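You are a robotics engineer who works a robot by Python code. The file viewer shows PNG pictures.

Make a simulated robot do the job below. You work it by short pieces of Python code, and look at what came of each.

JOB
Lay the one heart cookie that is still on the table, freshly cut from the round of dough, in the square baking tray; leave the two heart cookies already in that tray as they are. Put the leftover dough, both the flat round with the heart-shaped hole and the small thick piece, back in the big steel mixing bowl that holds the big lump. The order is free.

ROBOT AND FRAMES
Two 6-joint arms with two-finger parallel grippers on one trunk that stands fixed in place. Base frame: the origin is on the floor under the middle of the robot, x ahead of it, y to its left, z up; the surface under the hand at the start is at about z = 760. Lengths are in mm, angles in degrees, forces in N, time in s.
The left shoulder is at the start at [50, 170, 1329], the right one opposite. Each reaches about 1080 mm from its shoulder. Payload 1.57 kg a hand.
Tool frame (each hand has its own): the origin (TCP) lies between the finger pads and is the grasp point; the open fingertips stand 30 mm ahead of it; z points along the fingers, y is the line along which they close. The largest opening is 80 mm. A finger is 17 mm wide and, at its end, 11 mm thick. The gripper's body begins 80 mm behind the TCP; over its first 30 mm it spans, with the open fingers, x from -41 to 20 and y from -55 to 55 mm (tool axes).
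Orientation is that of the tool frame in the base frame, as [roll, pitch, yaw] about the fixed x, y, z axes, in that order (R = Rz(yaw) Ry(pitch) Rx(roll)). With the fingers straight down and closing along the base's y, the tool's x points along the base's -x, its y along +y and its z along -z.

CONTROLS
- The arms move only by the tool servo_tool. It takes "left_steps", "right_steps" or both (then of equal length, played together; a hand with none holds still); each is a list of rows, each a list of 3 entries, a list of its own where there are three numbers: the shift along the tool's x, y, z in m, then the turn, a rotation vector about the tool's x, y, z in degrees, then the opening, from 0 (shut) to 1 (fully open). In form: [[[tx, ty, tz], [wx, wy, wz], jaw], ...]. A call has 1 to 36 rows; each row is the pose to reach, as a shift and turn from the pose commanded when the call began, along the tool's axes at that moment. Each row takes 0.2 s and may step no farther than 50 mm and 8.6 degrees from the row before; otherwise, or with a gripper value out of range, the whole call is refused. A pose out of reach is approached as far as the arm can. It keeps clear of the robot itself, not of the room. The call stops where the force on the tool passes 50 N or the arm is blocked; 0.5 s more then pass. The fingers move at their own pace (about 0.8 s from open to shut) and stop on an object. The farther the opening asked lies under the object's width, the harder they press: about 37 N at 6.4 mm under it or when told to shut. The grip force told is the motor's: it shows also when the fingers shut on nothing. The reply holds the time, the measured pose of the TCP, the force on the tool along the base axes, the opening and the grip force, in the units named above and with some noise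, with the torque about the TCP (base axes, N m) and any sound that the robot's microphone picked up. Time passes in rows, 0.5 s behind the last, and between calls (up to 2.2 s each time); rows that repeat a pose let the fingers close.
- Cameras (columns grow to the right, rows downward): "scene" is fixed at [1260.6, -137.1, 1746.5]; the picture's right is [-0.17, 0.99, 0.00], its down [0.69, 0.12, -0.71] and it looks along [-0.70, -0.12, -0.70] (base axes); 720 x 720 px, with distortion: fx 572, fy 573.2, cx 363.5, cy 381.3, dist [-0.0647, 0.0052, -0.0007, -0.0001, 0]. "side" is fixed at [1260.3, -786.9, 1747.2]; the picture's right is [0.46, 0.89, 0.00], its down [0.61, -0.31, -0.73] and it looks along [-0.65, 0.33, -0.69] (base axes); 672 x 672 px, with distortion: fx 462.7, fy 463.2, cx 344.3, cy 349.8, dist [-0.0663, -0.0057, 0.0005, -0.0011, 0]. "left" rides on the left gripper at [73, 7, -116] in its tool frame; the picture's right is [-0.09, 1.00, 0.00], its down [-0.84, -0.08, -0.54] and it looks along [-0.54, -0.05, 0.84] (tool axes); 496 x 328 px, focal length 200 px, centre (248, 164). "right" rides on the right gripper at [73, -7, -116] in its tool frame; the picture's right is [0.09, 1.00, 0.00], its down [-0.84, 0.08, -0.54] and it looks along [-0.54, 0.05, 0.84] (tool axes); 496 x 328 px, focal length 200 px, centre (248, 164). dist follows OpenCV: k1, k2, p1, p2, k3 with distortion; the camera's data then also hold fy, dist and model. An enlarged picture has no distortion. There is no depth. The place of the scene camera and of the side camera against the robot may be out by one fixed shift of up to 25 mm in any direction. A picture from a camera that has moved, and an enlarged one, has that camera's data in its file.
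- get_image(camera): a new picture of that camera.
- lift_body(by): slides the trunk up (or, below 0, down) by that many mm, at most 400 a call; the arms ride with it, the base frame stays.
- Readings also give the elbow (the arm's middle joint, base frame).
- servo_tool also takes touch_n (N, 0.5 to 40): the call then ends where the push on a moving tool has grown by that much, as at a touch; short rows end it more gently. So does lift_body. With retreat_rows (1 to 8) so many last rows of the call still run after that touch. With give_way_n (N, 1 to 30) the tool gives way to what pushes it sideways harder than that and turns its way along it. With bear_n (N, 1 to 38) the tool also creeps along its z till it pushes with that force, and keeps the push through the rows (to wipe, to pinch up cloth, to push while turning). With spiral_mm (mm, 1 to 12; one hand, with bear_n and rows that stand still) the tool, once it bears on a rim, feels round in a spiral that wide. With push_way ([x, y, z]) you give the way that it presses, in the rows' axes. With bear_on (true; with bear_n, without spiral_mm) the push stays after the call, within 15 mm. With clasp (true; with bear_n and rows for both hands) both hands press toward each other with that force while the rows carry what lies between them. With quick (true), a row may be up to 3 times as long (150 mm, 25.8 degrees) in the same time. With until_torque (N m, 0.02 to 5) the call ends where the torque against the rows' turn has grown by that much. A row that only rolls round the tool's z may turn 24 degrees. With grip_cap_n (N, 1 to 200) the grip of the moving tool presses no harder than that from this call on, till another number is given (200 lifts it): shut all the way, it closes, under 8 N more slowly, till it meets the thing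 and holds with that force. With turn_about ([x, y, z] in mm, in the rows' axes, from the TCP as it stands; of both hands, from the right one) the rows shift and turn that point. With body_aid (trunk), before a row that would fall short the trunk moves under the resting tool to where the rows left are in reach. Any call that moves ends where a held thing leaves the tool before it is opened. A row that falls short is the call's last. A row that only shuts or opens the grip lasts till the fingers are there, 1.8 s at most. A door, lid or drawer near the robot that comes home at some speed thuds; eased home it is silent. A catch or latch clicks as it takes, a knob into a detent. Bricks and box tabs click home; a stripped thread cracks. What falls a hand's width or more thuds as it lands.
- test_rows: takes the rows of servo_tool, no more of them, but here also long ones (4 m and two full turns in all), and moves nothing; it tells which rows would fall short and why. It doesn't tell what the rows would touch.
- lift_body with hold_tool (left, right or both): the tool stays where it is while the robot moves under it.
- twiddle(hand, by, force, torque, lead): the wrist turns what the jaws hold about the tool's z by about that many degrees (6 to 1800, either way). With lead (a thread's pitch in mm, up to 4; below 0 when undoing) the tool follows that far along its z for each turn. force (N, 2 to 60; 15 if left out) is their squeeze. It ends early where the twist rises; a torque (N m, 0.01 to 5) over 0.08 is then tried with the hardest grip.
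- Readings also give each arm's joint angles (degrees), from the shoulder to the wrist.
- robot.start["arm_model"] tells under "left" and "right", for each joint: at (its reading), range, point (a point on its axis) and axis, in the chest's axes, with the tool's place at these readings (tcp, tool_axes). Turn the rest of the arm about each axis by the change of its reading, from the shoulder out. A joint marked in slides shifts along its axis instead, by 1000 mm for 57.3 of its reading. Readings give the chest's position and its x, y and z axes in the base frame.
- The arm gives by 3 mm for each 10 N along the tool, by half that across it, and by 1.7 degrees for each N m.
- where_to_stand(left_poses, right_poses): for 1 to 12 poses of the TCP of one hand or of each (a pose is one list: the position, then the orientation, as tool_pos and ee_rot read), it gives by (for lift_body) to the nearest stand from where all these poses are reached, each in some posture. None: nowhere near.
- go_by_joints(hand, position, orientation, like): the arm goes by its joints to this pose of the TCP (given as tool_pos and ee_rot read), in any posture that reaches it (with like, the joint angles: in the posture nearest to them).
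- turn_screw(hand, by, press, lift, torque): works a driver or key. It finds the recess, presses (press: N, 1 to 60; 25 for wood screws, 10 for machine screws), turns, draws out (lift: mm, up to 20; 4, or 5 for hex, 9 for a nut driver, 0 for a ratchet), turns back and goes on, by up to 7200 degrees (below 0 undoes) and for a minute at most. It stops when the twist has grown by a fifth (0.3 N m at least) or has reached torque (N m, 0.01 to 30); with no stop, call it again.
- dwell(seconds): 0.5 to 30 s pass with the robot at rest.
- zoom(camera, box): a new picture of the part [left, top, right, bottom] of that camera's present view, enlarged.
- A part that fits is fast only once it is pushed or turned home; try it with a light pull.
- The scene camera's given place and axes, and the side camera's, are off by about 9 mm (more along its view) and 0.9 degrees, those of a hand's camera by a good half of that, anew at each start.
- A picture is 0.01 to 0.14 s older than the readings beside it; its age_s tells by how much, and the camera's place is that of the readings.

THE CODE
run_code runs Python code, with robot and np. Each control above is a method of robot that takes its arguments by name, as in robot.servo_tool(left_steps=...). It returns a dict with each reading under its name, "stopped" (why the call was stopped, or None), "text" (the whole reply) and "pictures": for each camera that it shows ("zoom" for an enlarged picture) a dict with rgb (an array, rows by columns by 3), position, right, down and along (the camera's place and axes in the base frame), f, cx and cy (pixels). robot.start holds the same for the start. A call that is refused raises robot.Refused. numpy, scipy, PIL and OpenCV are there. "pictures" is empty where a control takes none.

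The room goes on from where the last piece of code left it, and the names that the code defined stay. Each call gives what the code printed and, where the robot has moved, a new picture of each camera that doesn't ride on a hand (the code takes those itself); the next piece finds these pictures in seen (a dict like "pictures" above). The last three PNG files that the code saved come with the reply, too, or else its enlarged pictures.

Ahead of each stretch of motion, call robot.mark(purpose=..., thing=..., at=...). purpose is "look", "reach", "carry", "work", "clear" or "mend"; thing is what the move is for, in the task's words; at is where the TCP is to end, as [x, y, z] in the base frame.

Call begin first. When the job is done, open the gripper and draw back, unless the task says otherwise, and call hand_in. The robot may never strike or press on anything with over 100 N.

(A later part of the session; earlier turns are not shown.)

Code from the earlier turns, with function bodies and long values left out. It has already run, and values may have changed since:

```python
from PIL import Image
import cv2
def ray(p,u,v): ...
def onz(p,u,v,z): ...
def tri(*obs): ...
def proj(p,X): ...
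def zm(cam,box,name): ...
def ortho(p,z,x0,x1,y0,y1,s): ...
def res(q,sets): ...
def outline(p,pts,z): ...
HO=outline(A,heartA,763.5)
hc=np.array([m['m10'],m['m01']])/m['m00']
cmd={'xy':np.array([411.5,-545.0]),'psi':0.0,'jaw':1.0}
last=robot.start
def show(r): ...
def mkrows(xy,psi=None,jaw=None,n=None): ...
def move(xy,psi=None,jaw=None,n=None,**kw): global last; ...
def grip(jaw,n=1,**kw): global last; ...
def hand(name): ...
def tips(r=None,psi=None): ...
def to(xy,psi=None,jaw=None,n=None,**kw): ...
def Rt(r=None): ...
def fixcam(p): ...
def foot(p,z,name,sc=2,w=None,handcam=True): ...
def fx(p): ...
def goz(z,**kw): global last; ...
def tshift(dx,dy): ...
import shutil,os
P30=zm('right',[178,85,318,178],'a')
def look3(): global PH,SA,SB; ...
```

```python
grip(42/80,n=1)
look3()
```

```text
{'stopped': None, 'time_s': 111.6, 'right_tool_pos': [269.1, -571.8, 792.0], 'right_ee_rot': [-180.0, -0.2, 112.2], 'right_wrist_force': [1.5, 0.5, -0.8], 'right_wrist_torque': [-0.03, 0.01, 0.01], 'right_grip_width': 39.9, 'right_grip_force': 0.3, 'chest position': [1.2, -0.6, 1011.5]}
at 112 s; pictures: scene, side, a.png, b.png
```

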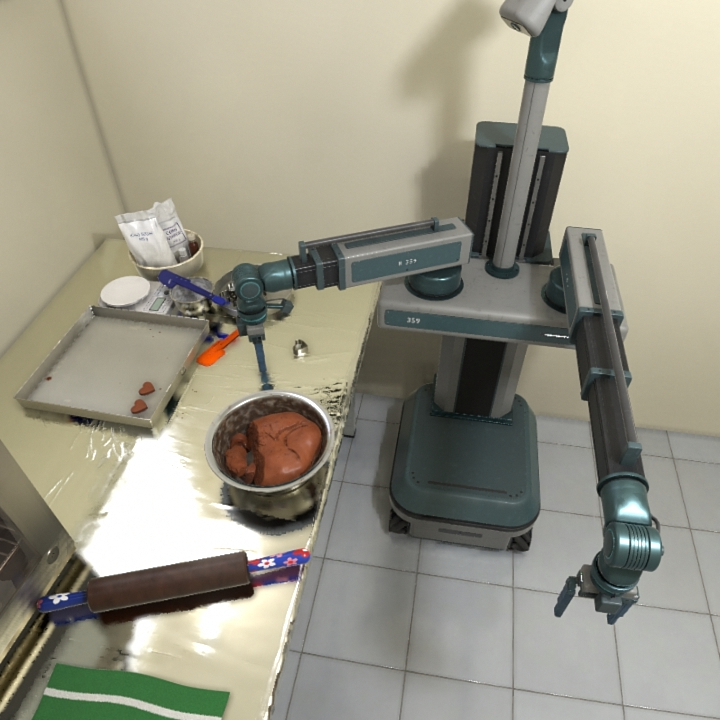

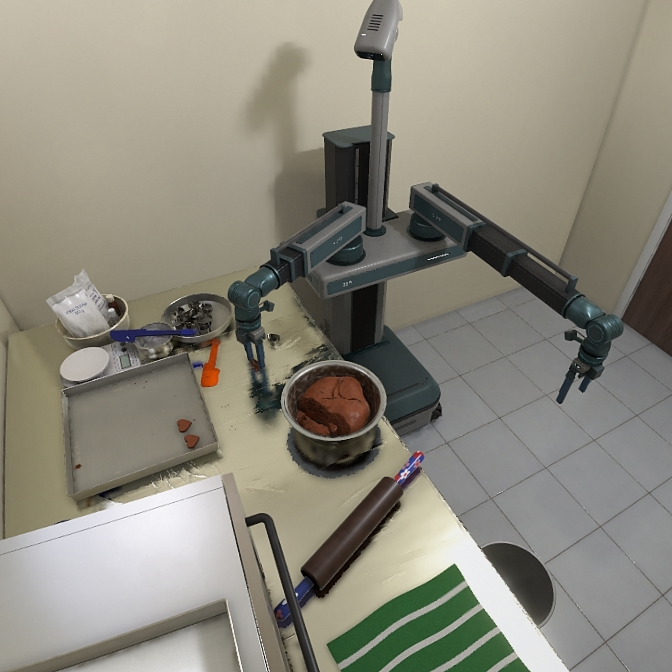

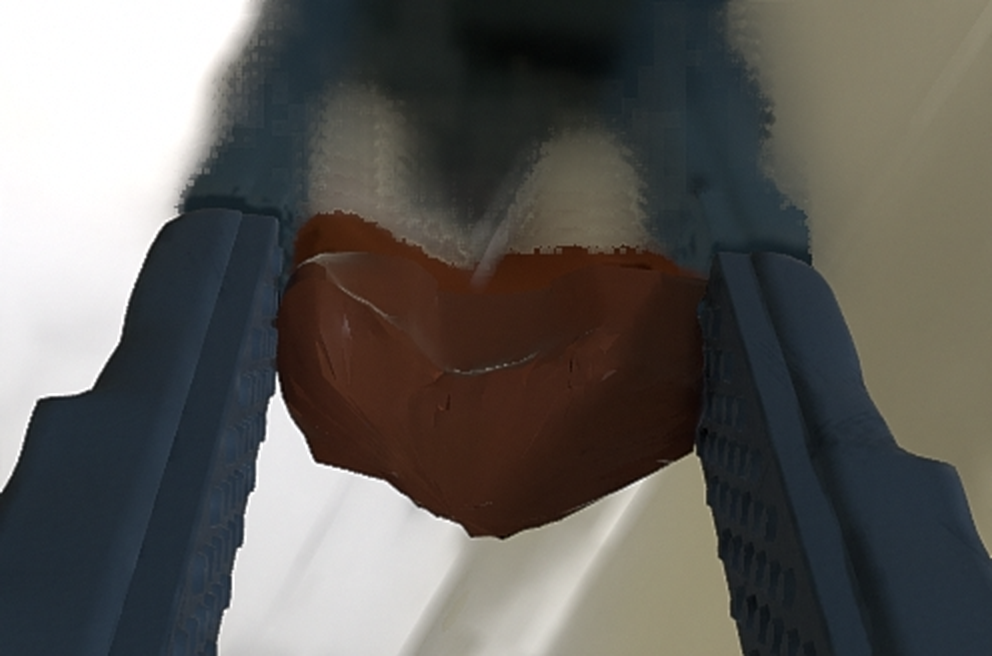

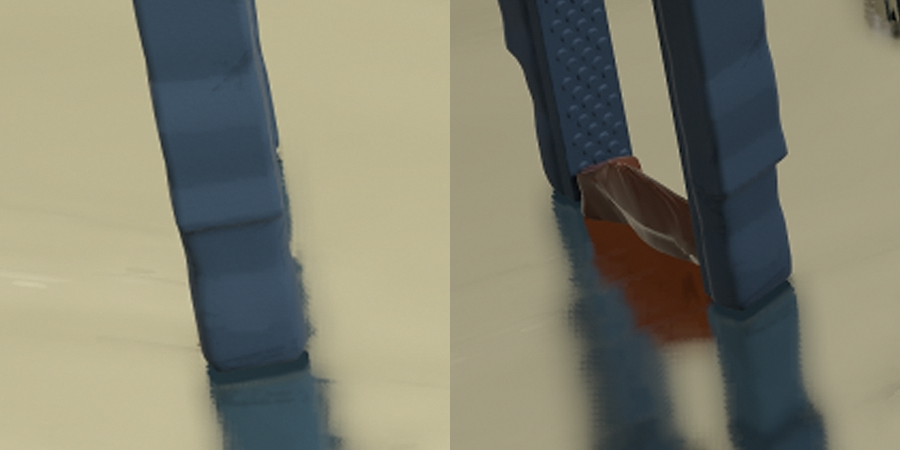

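```python
grip(49/80,n=1,grip_cap_n=200)
goz(828)
grip(0.03,n=1)
look3()
```

```text
{'stopped': None, 'time_s': 112.4, 'right_tool_pos': [268.8, -571.5, 792.0], 'right_ee_rot': [-179.8, -0.2, 112.0], 'right_wrist_force': [-0.4, 0.7, 0.5], 'right_wrist_torque': [0.01, 0.04, 0.02], 'right_grip_width': 49.0, 'right_grip_force': 0.1, 'chest position': [1.3, -0.6, 1011.5]}
{'stopped': None, 'time_s': 113.5, 'right_tool_pos': [269.2, -572.5, 828.9], 'right_ee_rot': [-179.9, -0.2, 112.0], 'right_wrist_force': [-0.6, 0.2, -0.4], 'right_wrist_torque': [0.04, 0.01, -0.02], 'right_grip_width': 49.0, 'right_grip_force': 0.1, 'chest position': [2.6, -1.2, 1049.4]}
{'stopped': None, 'time_s': 114.5, 'right_tool_pos': [269.2, -572.1, 828.8], 'right_ee_rot': [179.7, 0.2, 112.0], 'right_wrist_force': [0.2, 0.4, 1.2], 'right_wrist_torque': [0.03, 0.01, 0.01], 'right_grip_width': 2.4, 'right_grip_force': 0.1, 'chest position': [2.6, -1.2, 1049.4]}
at 114 s; pictures: scene, side, a.png, b.png
```

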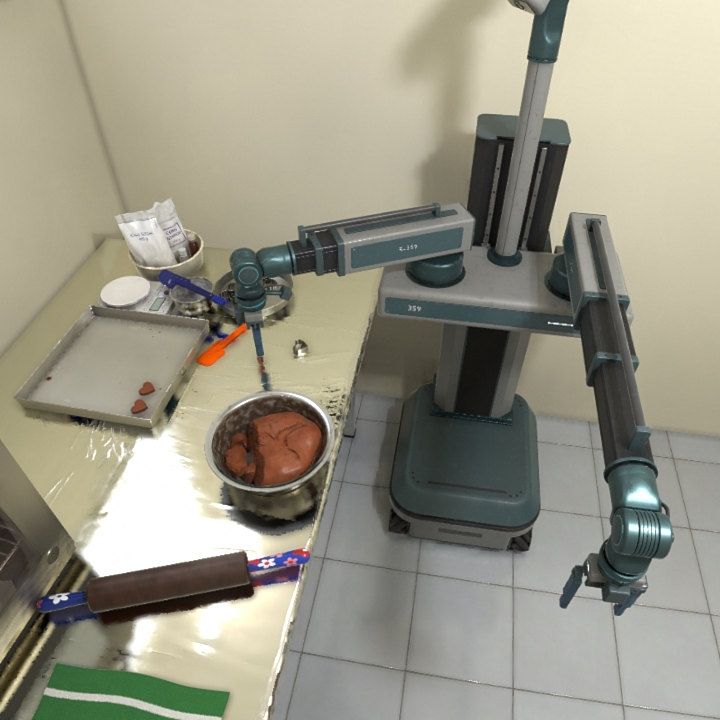

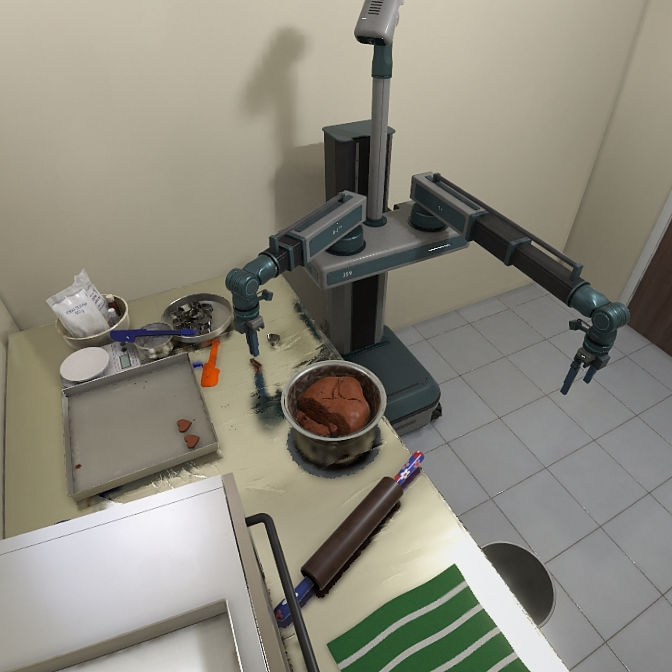

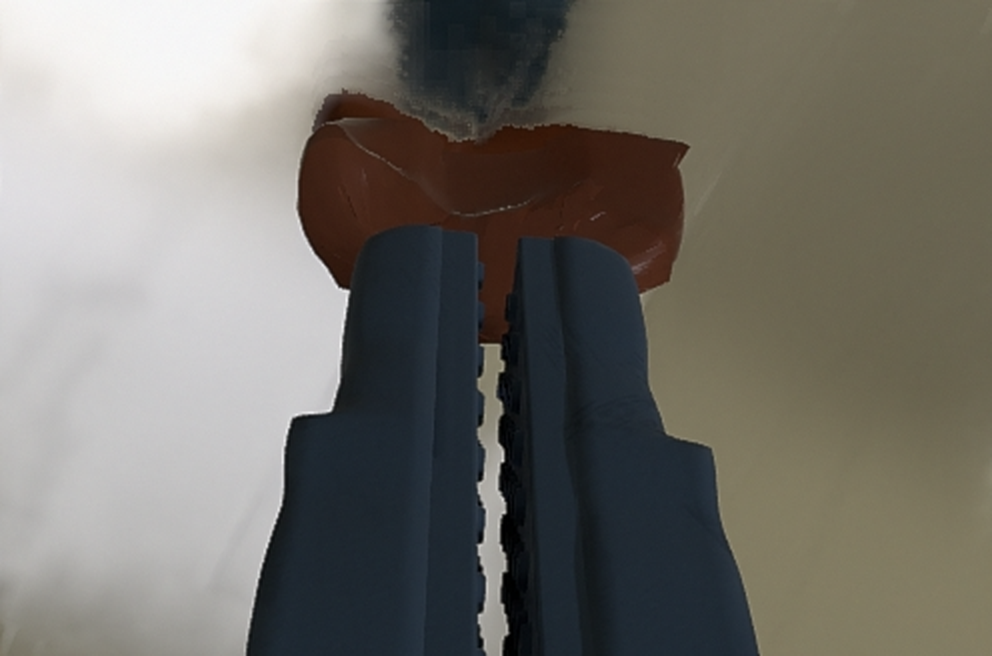

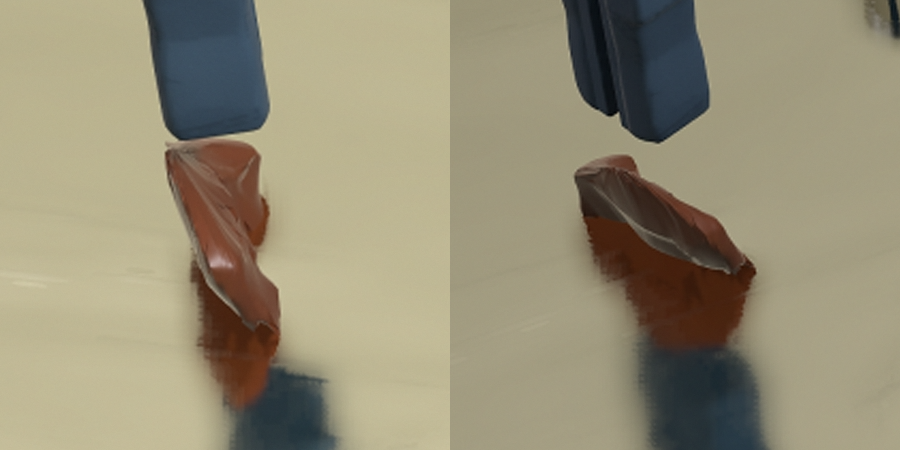

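```python
def intool(X): 
    v=Rt().T@(np.array(X)-last['right_tool_pos']);return np.array([v[0],v[1],X[2]-760])
q=fixcam(PH)
X,e=tri((fx(SA),302,258),(fx(SB),280,280),(q,495/2,342/2));print('crest',intool(X),e)
X,e=tri((fx(SA),355,373),(fx(SB),378,330),(q,670/2,279/2));print('crest end',intool(X),e)
for n,p,u,v in (('foot+y mid',q,470/2,152/2),('foot+y R',q,600/2,140/2),('tip',q,688/2,146/2),('foot-y mid',fx(SB),325,362),('foot -y L',fx(SB),245,325),('foot -y R',fx(SB),392,383),('tipA',fx(SA),411,440),('tipB',fx(SB),408,367)):
    print(n,intool(onz(p,u,v,760.5)))
```

```text
crest [-9.8  0.4 27.7] [0.7, 0.6, 1.0]
crest end [-3.1 20.6 19.2] [0.9, 1.2, 0.9]
foot+y mid [ 2.  -3.   0.5]
foot+y R [ 4.9 12.   0.5]
tip [ 5.1 22.4  0.5]
foot-y mid [-5.   3.3  0.5]
foot -y L [ -8.8 -18.7   0.5]
foot -y R [ 0.3 19.2  0.5]
tipA [ 3.9 20.6  0.5]
tipB [ 5.9 18.2  0.5]
at 114 s; pictures: none, as the robot has not moved
```

```python
move(tshift(-7,3),n=2)
goz(812.5,touch_n=10)
move(tshift(5.5,0),n=3)
goz(806,touch_n=10)
look3()
```

```text
{'stopped': None, 'time_s': 115.1, 'right_tool_pos': [275.1, -577.1, 827.6], 'right_ee_rot': [179.8, 0.2, 112.0], 'right_wrist_force': [0.2, -0.3, -0.3], 'right_wrist_torque': [-0.01, 0.0, -0.03], 'right_grip_width': 2.4, 'right_grip_force': 0.2, 'chest position': [2.6, -1.3, 1049.4]}
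{'stopped': None, 'time_s': 116.6, 'right_tool_pos': [274.6, -577.3, 814.3], 'right_ee_rot': [179.7, 0.2, 112.0], 'right_wrist_force': [0.3, -0.1, 0.4], 'right_wrist_torque': [0.03, 0.0, -0.03], 'right_grip_width': 2.4, 'right_grip_force': 0.1, 'chest position': [2.0, -0.1, 1033.7]}
{'stopped': None, 'time_s': 117.4, 'right_tool_pos': [270.7, -572.3, 812.8], 'right_ee_rot': [179.7, 0.2, 112.0], 'right_wrist_force': [0.7, -0.1, 0.0], 'right_wrist_torque': [0.0, 0.01, -0.02], 'right_grip_width': 2.4, 'right_grip_force': 0.1, 'chest position': [2.0, -0.1, 1033.3]}
{'stopped': None, 'time_s': 118.6, 'right_tool_pos': [272.9, -571.9, 806.0], 'right_ee_rot': [179.7, 0.2, 112.0], 'right_wrist_force': [0.1, -0.8, 1.0], 'right_wrist_torque': [-0.01, -0.01, 0.0], 'right_grip_width': 2.4, 'right_grip_force': 0.0, 'chest position': [0.5, -1.4, 1026.6]}
at 119 s; pictures: scene, side, a.png, b.png
```

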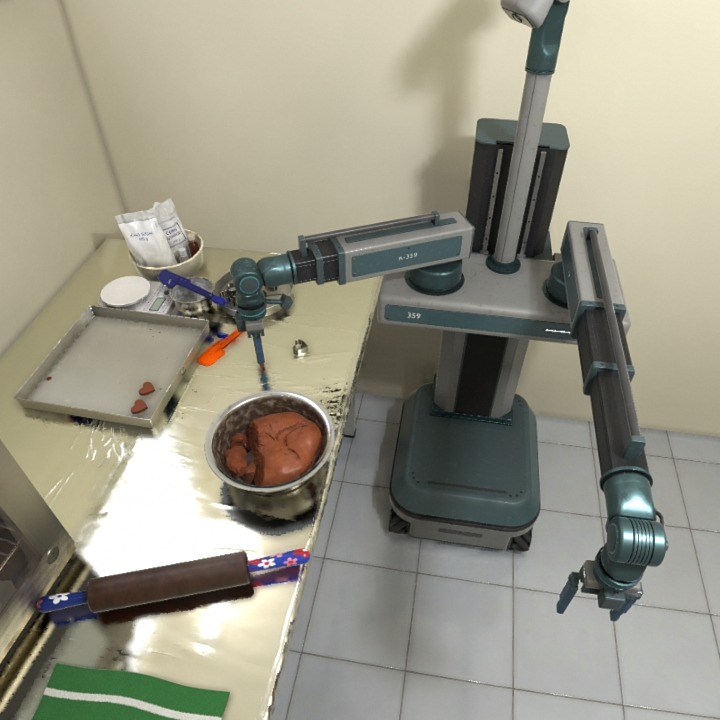

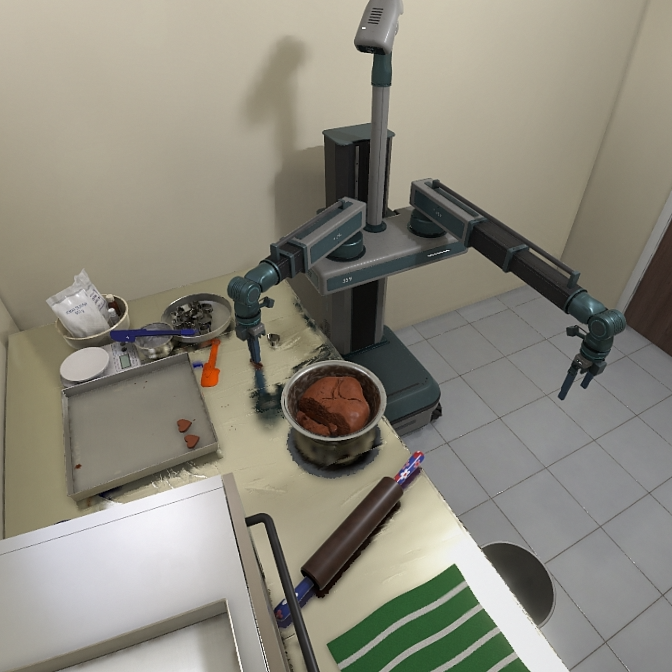

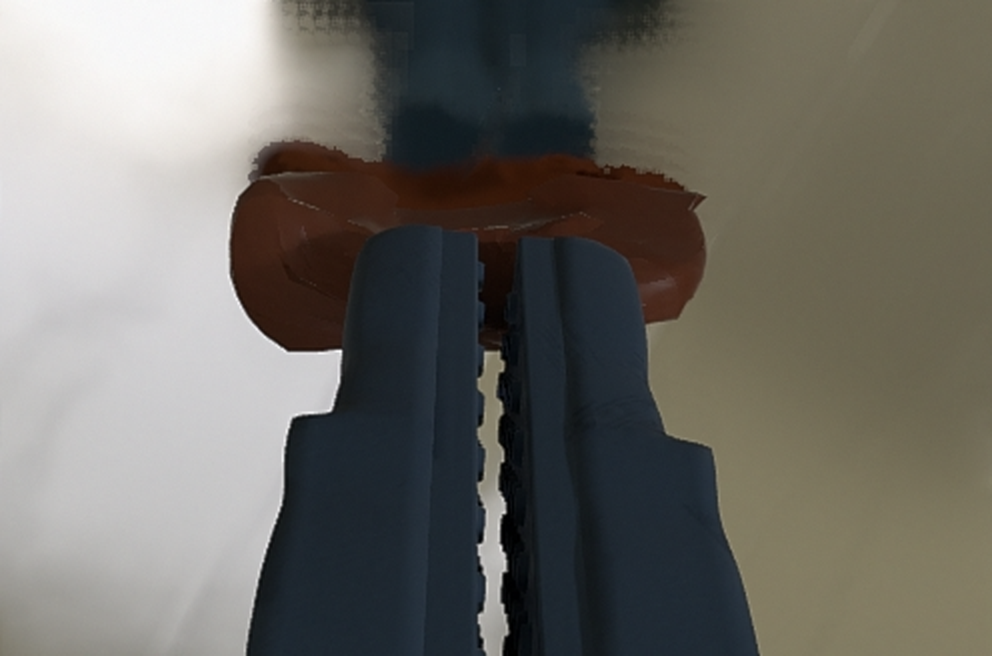

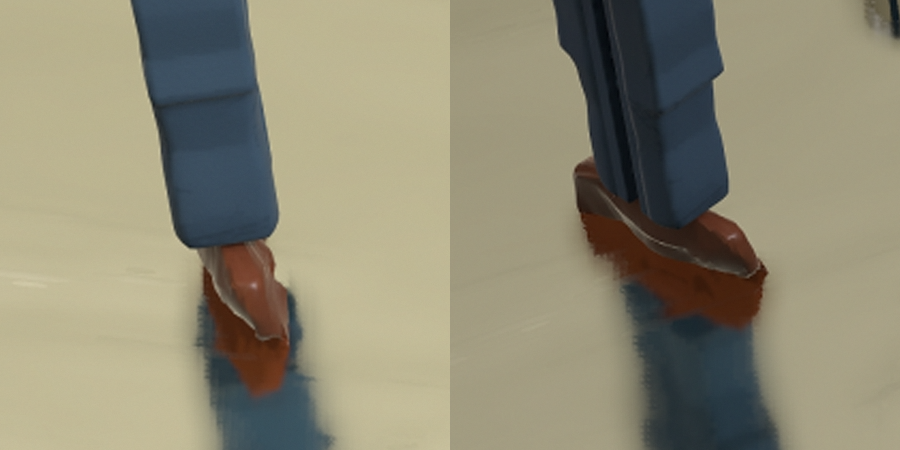

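```python
goz(799.5,touch_n=10)
goz(814)
move(tshift(1.5,15),n=2)
look3()
```

```text
{'stopped': None, 'time_s': 119.6, 'right_tool_pos': [273.1, -571.9, 799.5], 'right_ee_rot': [179.8, 0.2, 112.0], 'right_wrist_force': [-0.5, 0.1, 1.3], 'right_wrist_torque': [-0.03, 0.01, -0.01], 'right_grip_width': 2.4, 'right_grip_force': 0.0, 'chest position': [2.3, -0.5, 1019.9]}
{'stopped': None, 'time_s': 120.5, 'right_tool_pos': [271.7, -571.3, 814.4], 'right_ee_rot': [179.8, 0.2, 112.0], 'right_wrist_force': [0.0, 0.8, -0.6], 'right_wrist_torque': [0.0, -0.02, 0.0], 'right_grip_width': 2.4, 'right_grip_force': 0.1, 'chest position': [1.5, -0.8, 1035.6]}
{'stopped': None, 'time_s': 121.3, 'right_tool_pos': [284.1, -564.9, 813.1], 'right_ee_rot': [179.8, 0.2, 112.0], 'right_wrist_force': [0.1, -0.3, 0.3], 'right_wrist_torque': [0.02, 0.01, 0.01], 'right_grip_width': 2.4, 'right_grip_force': 0.0, 'chest position': [1.5, -0.8, 1035.6]}
at 121 s; pictures: scene, side, a.png, b.png
```

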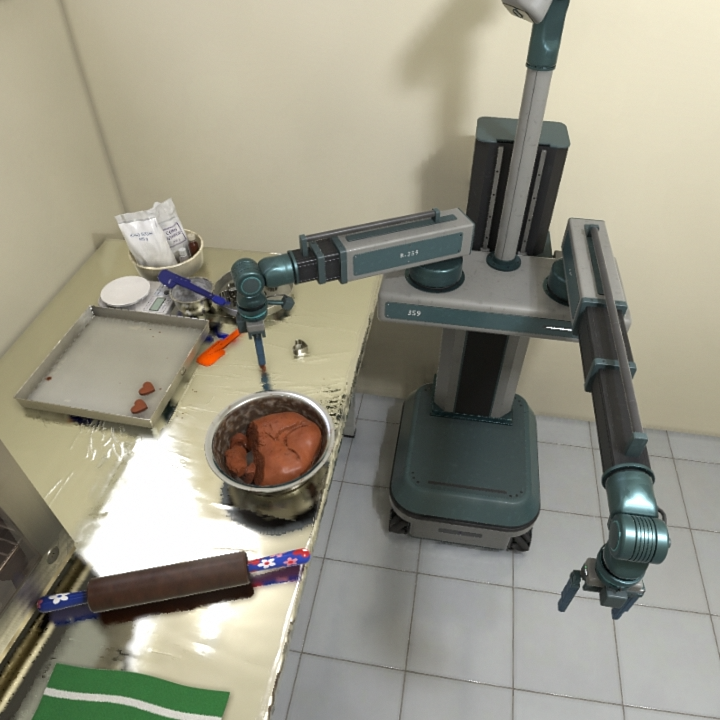

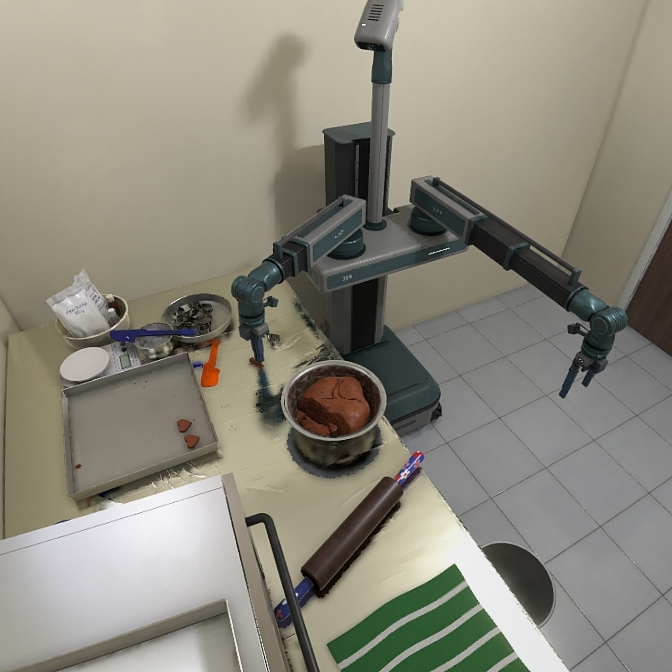

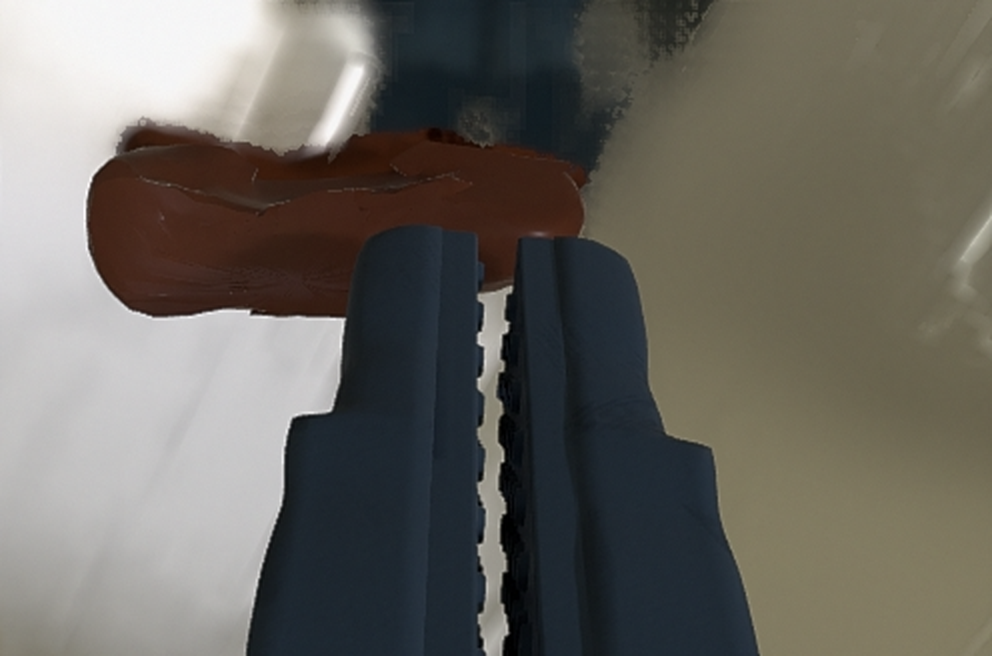

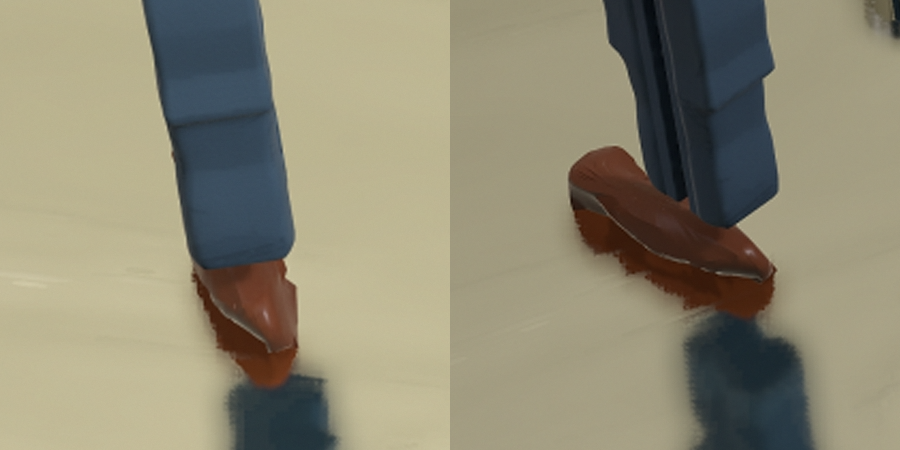

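```python
move(tshift(0.5,-3),n=2)
goz(797,touch_n=10)
goz(814)
move(tshift(-1,-12),jaw=66/80,n=3)
look3();foot(PH,765,'a')
```

```text
{'stopped': None, 'time_s': 122.1, 'right_tool_pos': [281.3, -566.5, 814.2], 'right_ee_rot': [179.7, 0.2, 112.0], 'right_wrist_force': [-0.7, -0.2, -0.8], 'right_wrist_torque': [0.03, -0.02, -0.03], 'right_grip_width': 2.4, 'right_grip_force': 0.0, 'chest position': [1.5, -0.8, 1035.6]}
{'stopped': None, 'time_s': 123.9, 'right_tool_pos': [282.3, -566.0, 798.0], 'right_ee_rot': [179.8, 0.2, 112.0], 'right_wrist_force': [0.4, -0.6, 0.4], 'right_wrist_torque': [0.0, 0.02, 0.03], 'right_grip_width': 2.4, 'right_grip_force': 0.0, 'chest position': [1.5, -0.5, 1018.7]}
{'stopped': None, 'time_s': 124.8, 'right_tool_pos': [283.6, -565.5, 814.6], 'right_ee_rot': [179.8, 0.2, 112.0], 'right_wrist_force': [0.3, 0.2, 0.3], 'right_wrist_torque': [-0.02, 0.01, 0.01], 'right_grip_width': 2.4, 'right_grip_force': 0.1, 'chest position': [1.7, -0.3, 1035.9]}
{'stopped': None, 'time_s': 126.0, 'right_tool_pos': [272.2, -572.1, 813.3], 'right_ee_rot': [179.9, 0.1, 112.1], 'right_wrist_force': [-0.3, -0.6, 1.0], 'right_wrist_torque': [0.02, -0.02, 0.0], 'right_grip_width': 65.9, 'right_grip_force': 0.1, 'chest position': [1.7, -0.3, 1035.8]}
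at 126 s; pictures: scene, side, b.png, a.png
```

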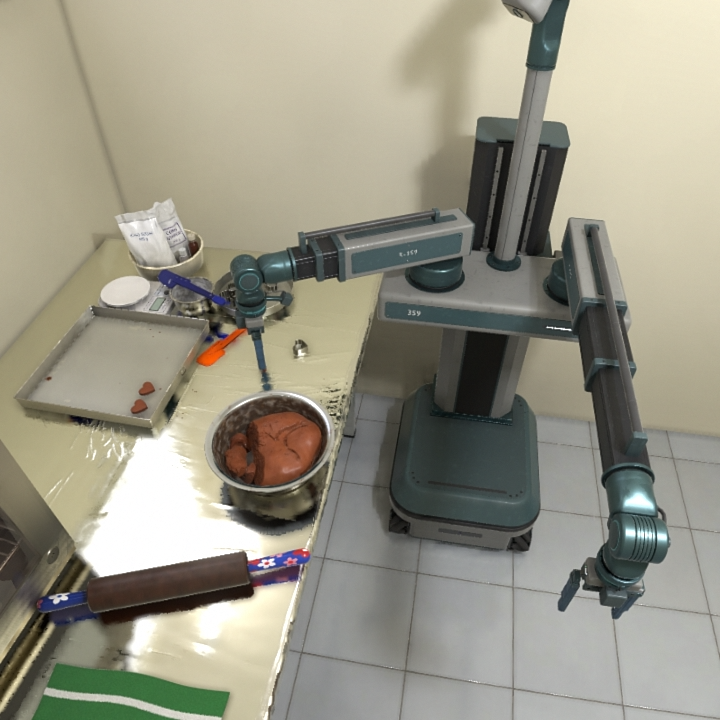

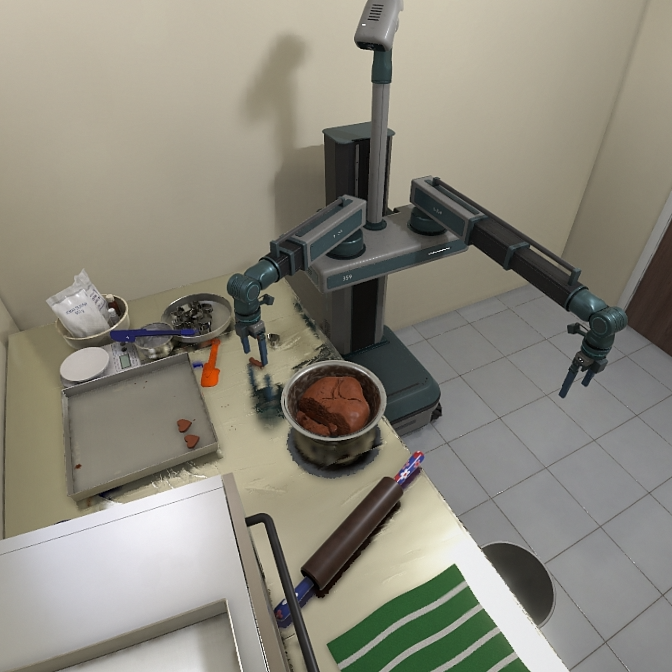

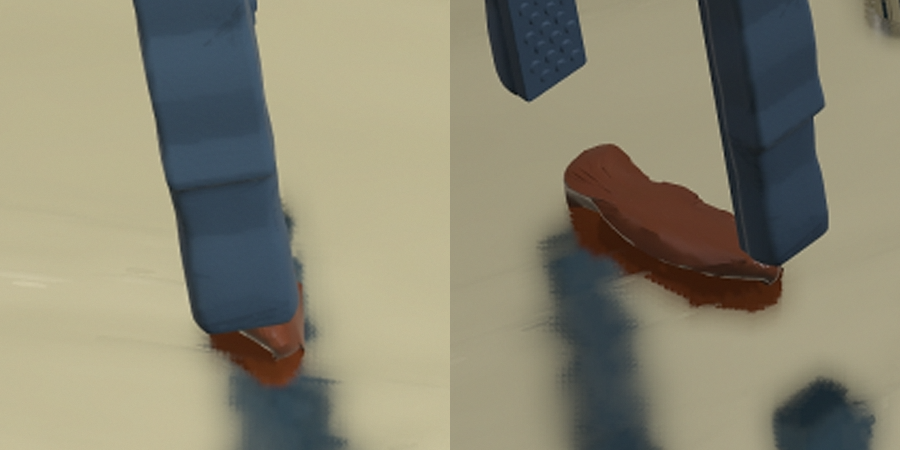

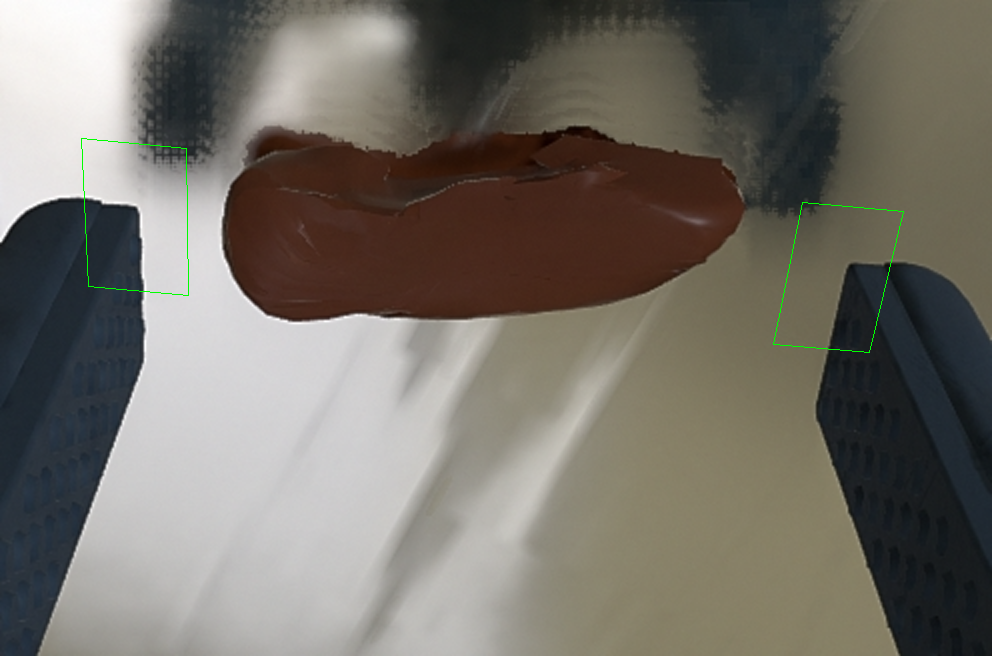

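```python
move(tshift(3,0),psi=-61,n=2)
goz(790.7)
grip(36/80,n=1,grip_cap_n=7)
look3()
```

```text
{'stopped': None, 'time_s': 126.9, 'right_tool_pos': [271.1, -568.6, 814.5], 'right_ee_rot': [-179.9, -0.1, 119.2], 'right_wrist_force': [-0.5, 0.4, 0.5], 'right_wrist_torque': [-0.03, 0.04, 0.02], 'right_grip_width': 65.9, 'right_grip_force': 0.0, 'chest position': [1.7, -0.3, 1035.8]}
{'stopped': None, 'time_s': 127.6, 'right_tool_pos': [271.6, -568.8, 790.6], 'right_ee_rot': [-180.0, 0.0, 119.2], 'right_wrist_force': [-0.1, 0.2, -0.7], 'right_wrist_torque': [0.0, -0.01, 0.01], 'right_grip_width': 65.9, 'right_grip_force': 0.0, 'chest position': [1.8, -0.3, 1011.7]}
{'stopped': None, 'time_s': 130.2, 'right_tool_pos': [270.2, -568.0, 790.8], 'right_ee_rot': [180.0, -0.1, 119.1], 'right_wrist_force': [0.4, 0.1, 0.6], 'right_wrist_torque': [0.02, 0.04, 0.03], 'right_grip_width': 35.9, 'right_grip_force': 0.7, 'chest position': [1.7, -0.2, 1012.1]}
at 130 s; pictures: scene, side, a.png, b.png
```

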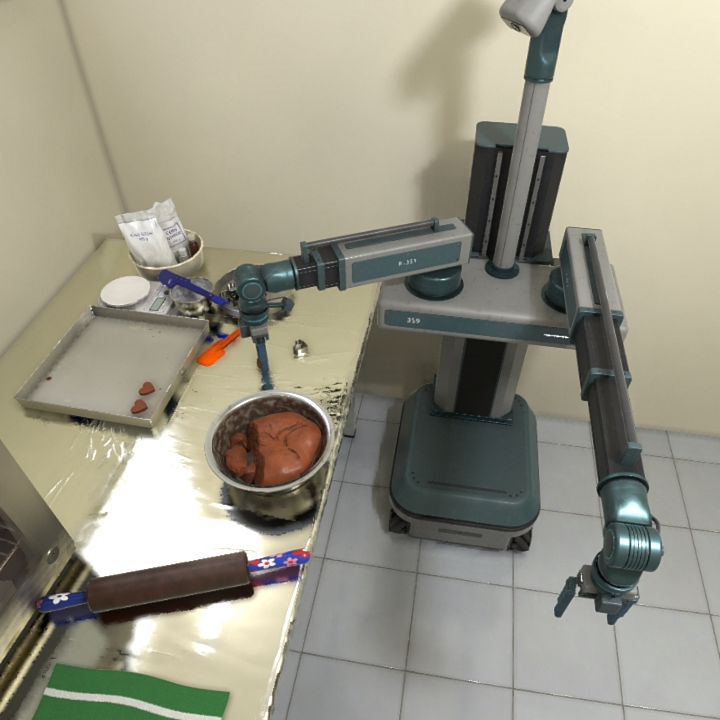

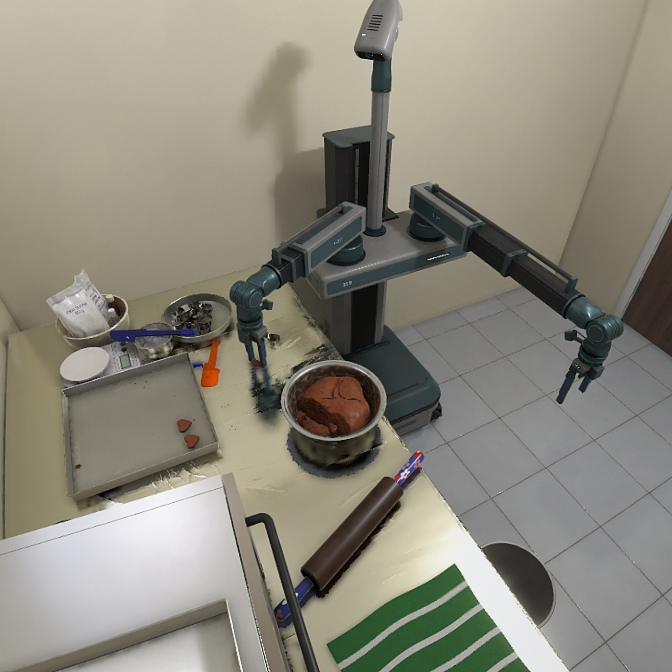

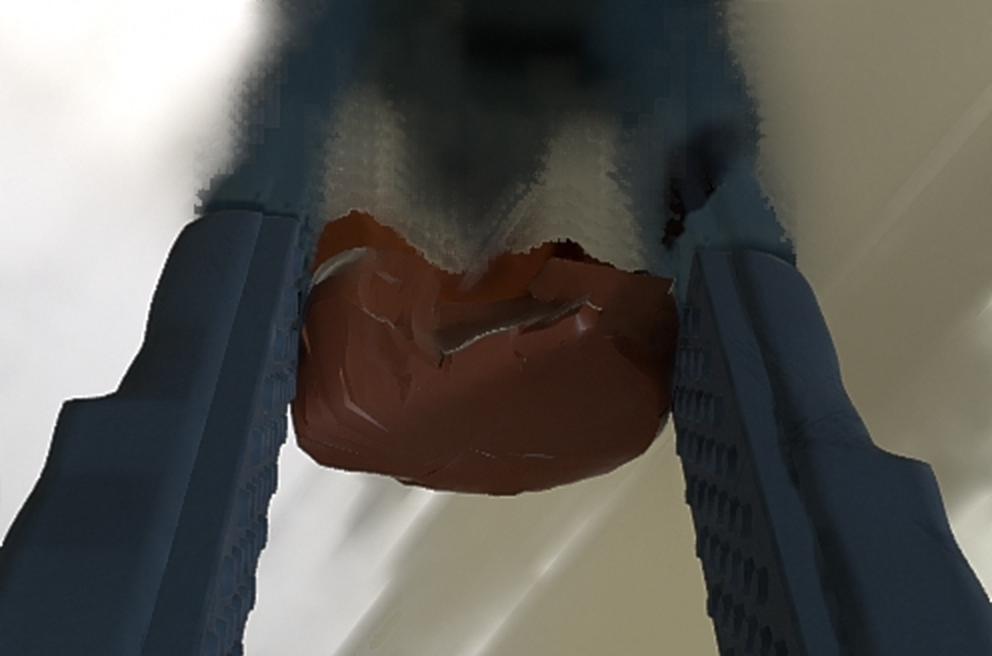

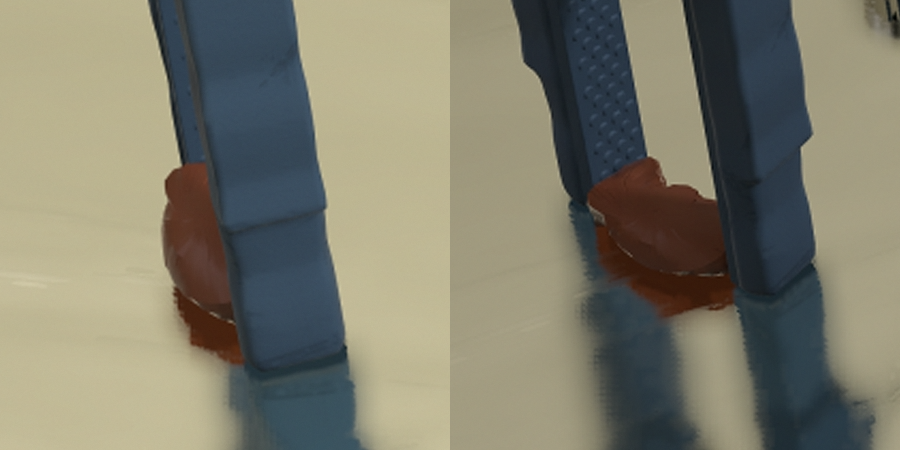

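```python
def toolortho(p,z,handcam=True,s=10,half=32):
    q=fixcam(p) if handcam else fx(p)
    a=np.arange(-half,half,1/s);Yt,Xt=np.meshgrid(a,-a)
    R=Rt();c=np.array(last['right_tool_pos'])
    W=c+Xt[...,None]*R[:,0]+Yt[...,None]*R[:,1];W[...,2]=z
    d=W-q['position'];x=d@q['right']/(d@q['along']);y=d@q['down']/(d@q['along'])
    im=cv2.remap(np.ascontiguousarray(q['rgb']),(q['cx']+q['f']*x).astype('f4'),(q['cy']+q['f']*y).astype('f4'),cv2.INTER_CUBIC)
    im=np.clip(255*(im/255.)**0.7,0,255).astype('u1')
    for g in range(-30,31,10):
        u=int((g+half)*s);v=int((half-g)*s)
        cv2.line(im,(u,0),(u,im.shape[0]),(0,180,230),1);cv2.putText(im,'y%d'%g,(u+2,12),0,0.4,(0,0,255),1)
        cv2.line(im,(0,v),(im.shape[1],v),(0,180,230),1);cv2.putText(im,'x%d'%g,(2,v-2),0,0.4,(0,0,255),1)
    return im
def overlay(im,cx,cy,psi0=-65,s=10,half=32):
    a=np.radians(psi0);d=HO-hc
    xt=d@[-np.cos(a),-np.sin(a)]+cx;yt=d@[-np.sin(a),np.cos(a)]+cy
    cv2.polylines(im,[np.stack([(yt+half)*s,(half-xt)*s],1).astype(np.int32)],True,(0,255,0),1);return im
def plan(z,cx,cy,psi0=-65):
    Image.fromarray(np.hstack([overlay(toolortho(PH,z),cx,cy,psi0),overlay(toolortho(SB,z,False),cx,cy,psi0)])).save('c.png')
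plan(767,-3,2)
```

```text
at 130 s; pictures: c.png
```

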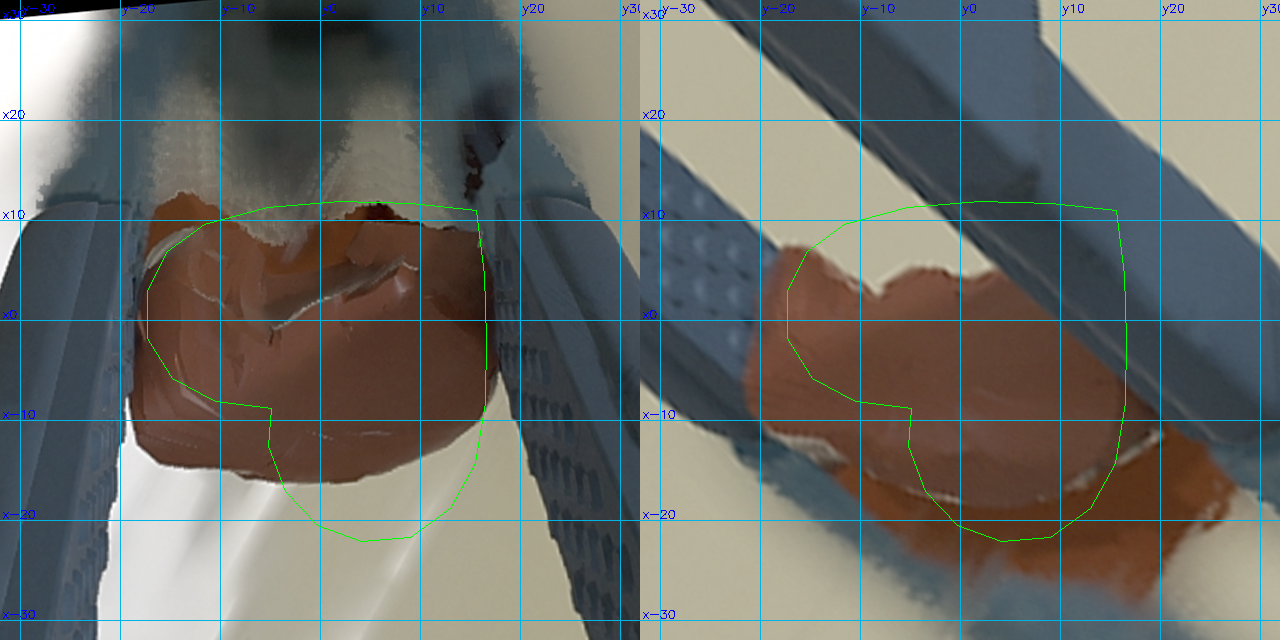

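```python
def path(pts,**kw):
    # pts: (dx,dy,opening mm) from the present commanded pose, in tool axes
    global last
    rows=[[[dx/1000,dy/1000,0.0],[0,0,0],w/80] for dx,dy,w in pts]
    last=robot.servo_tool(right_steps=rows,**kw)
    cmd['xy']=tshift(*pts[-1][:2]);cmd['jaw']=pts[-1][2]/80;show(last)
path([(0,0,44),(0,0,44),(-4,0,44),(-10,0,44),(-13.5,0,44),(-13.5,0,40),(-13.5,0,36),(-13.5,0.5,32),(-13.5,1.5,28),(-13.5,2.5,24),(-13.5,3.5,20),(-13.5,4,20)],grip_cap_n=200)
look3();plan(767,10,-2)
```

```text
{'stopped': None, 'time_s': 133.8, 'right_tool_pos': [279.3, -578.3, 790.5], 'right_ee_rot': [179.9, 0.0, 119.1], 'right_wrist_force': [0.0, -0.3, 0.2], 'right_wrist_torque': [0.01, 0.02, 0.02], 'right_grip_width': 19.4, 'right_grip_force': 0.5, 'chest position': [1.7, -0.2, 1012.1]}
at 134 s; pictures: scene, side, a.png, b.png, c.png
```

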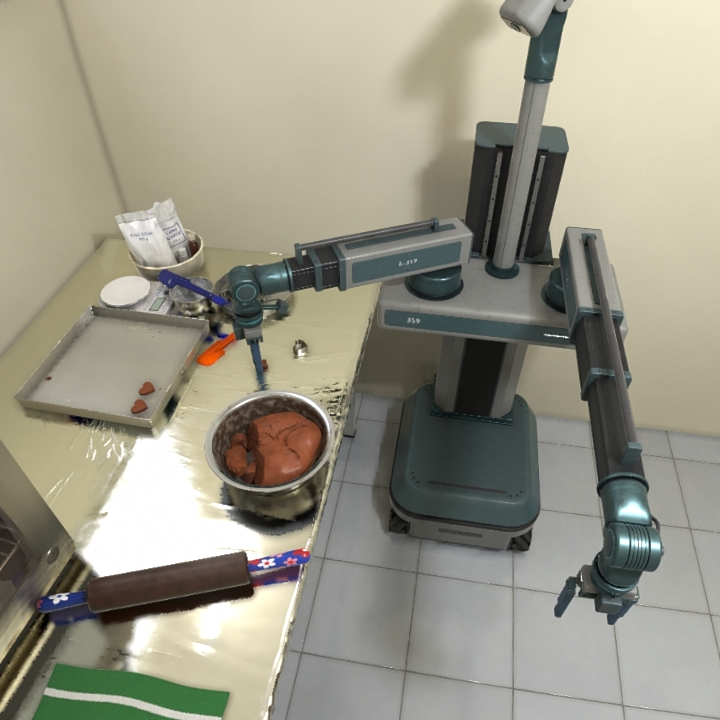

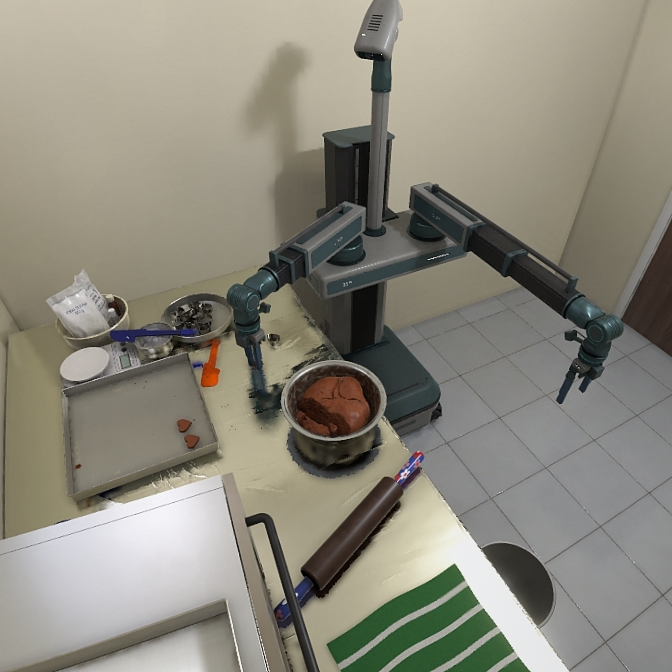

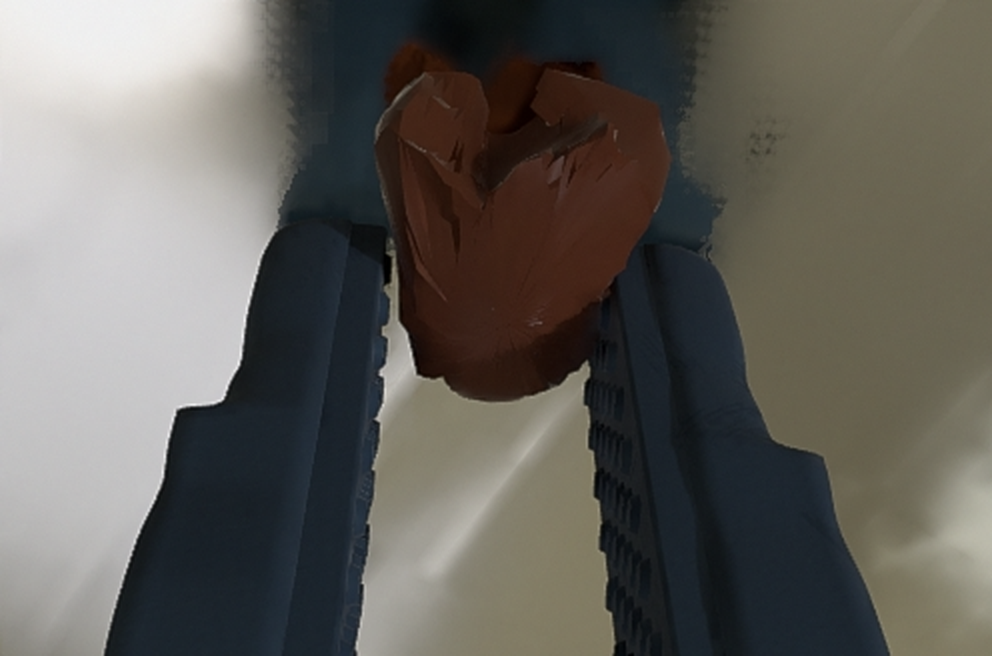

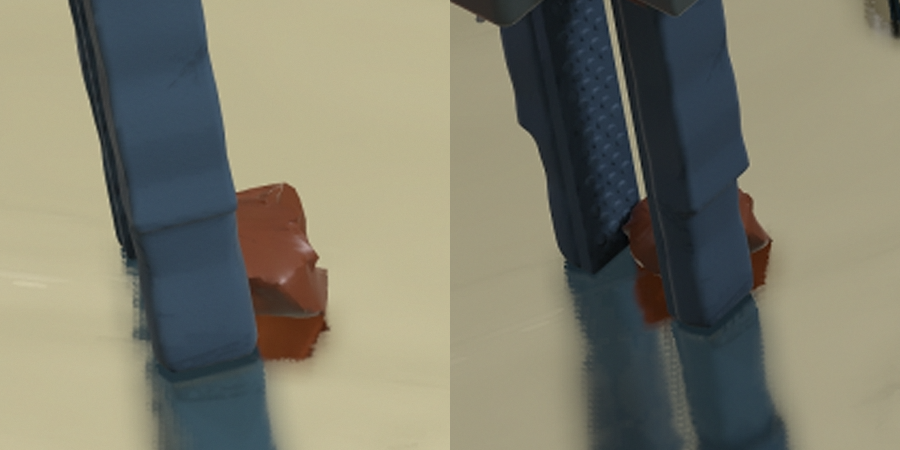

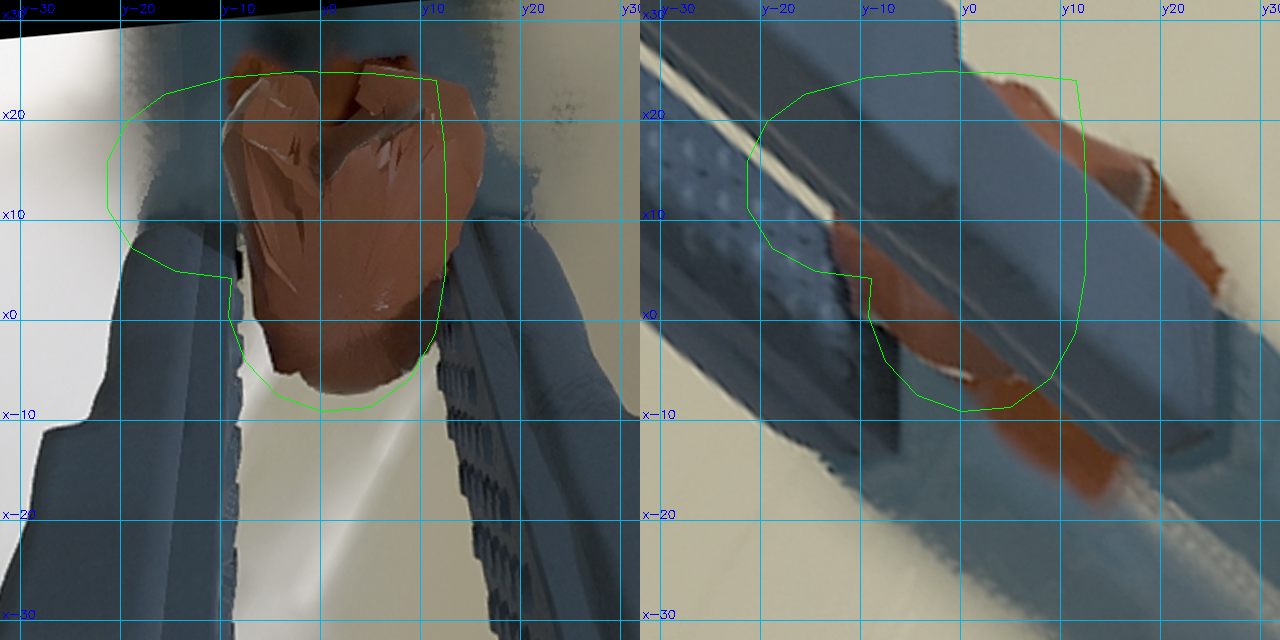

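```python
grip(30/80,n=1)
goz(820)
look3();plan(767,10,3)
```

```text
{'stopped': None, 'time_s': 134.6, 'right_tool_pos': [279.0, -577.9, 790.5], 'right_ee_rot': [179.9, -0.1, 119.1], 'right_wrist_force': [0.6, -0.1, 0.7], 'right_wrist_torque': [-0.03, 0.03, -0.02], 'right_grip_width': 30.3, 'right_grip_force': 0.0, 'chest position': [1.7, -0.2, 1012.1]}
{'stopped': None, 'time_s': 135.5, 'right_tool_pos': [280.3, -577.5, 820.0], 'right_ee_rot': [179.9, -0.1, 119.1], 'right_wrist_force': [0.5, 0.3, -0.3], 'right_wrist_torque': [-0.03, 0.04, 0.03], 'right_grip_width': 30.3, 'right_grip_force': 0.1, 'chest position': [0.9, -1.0, 1041.6]}
at 136 s; pictures: scene, side, a.png, b.png, c.png
```

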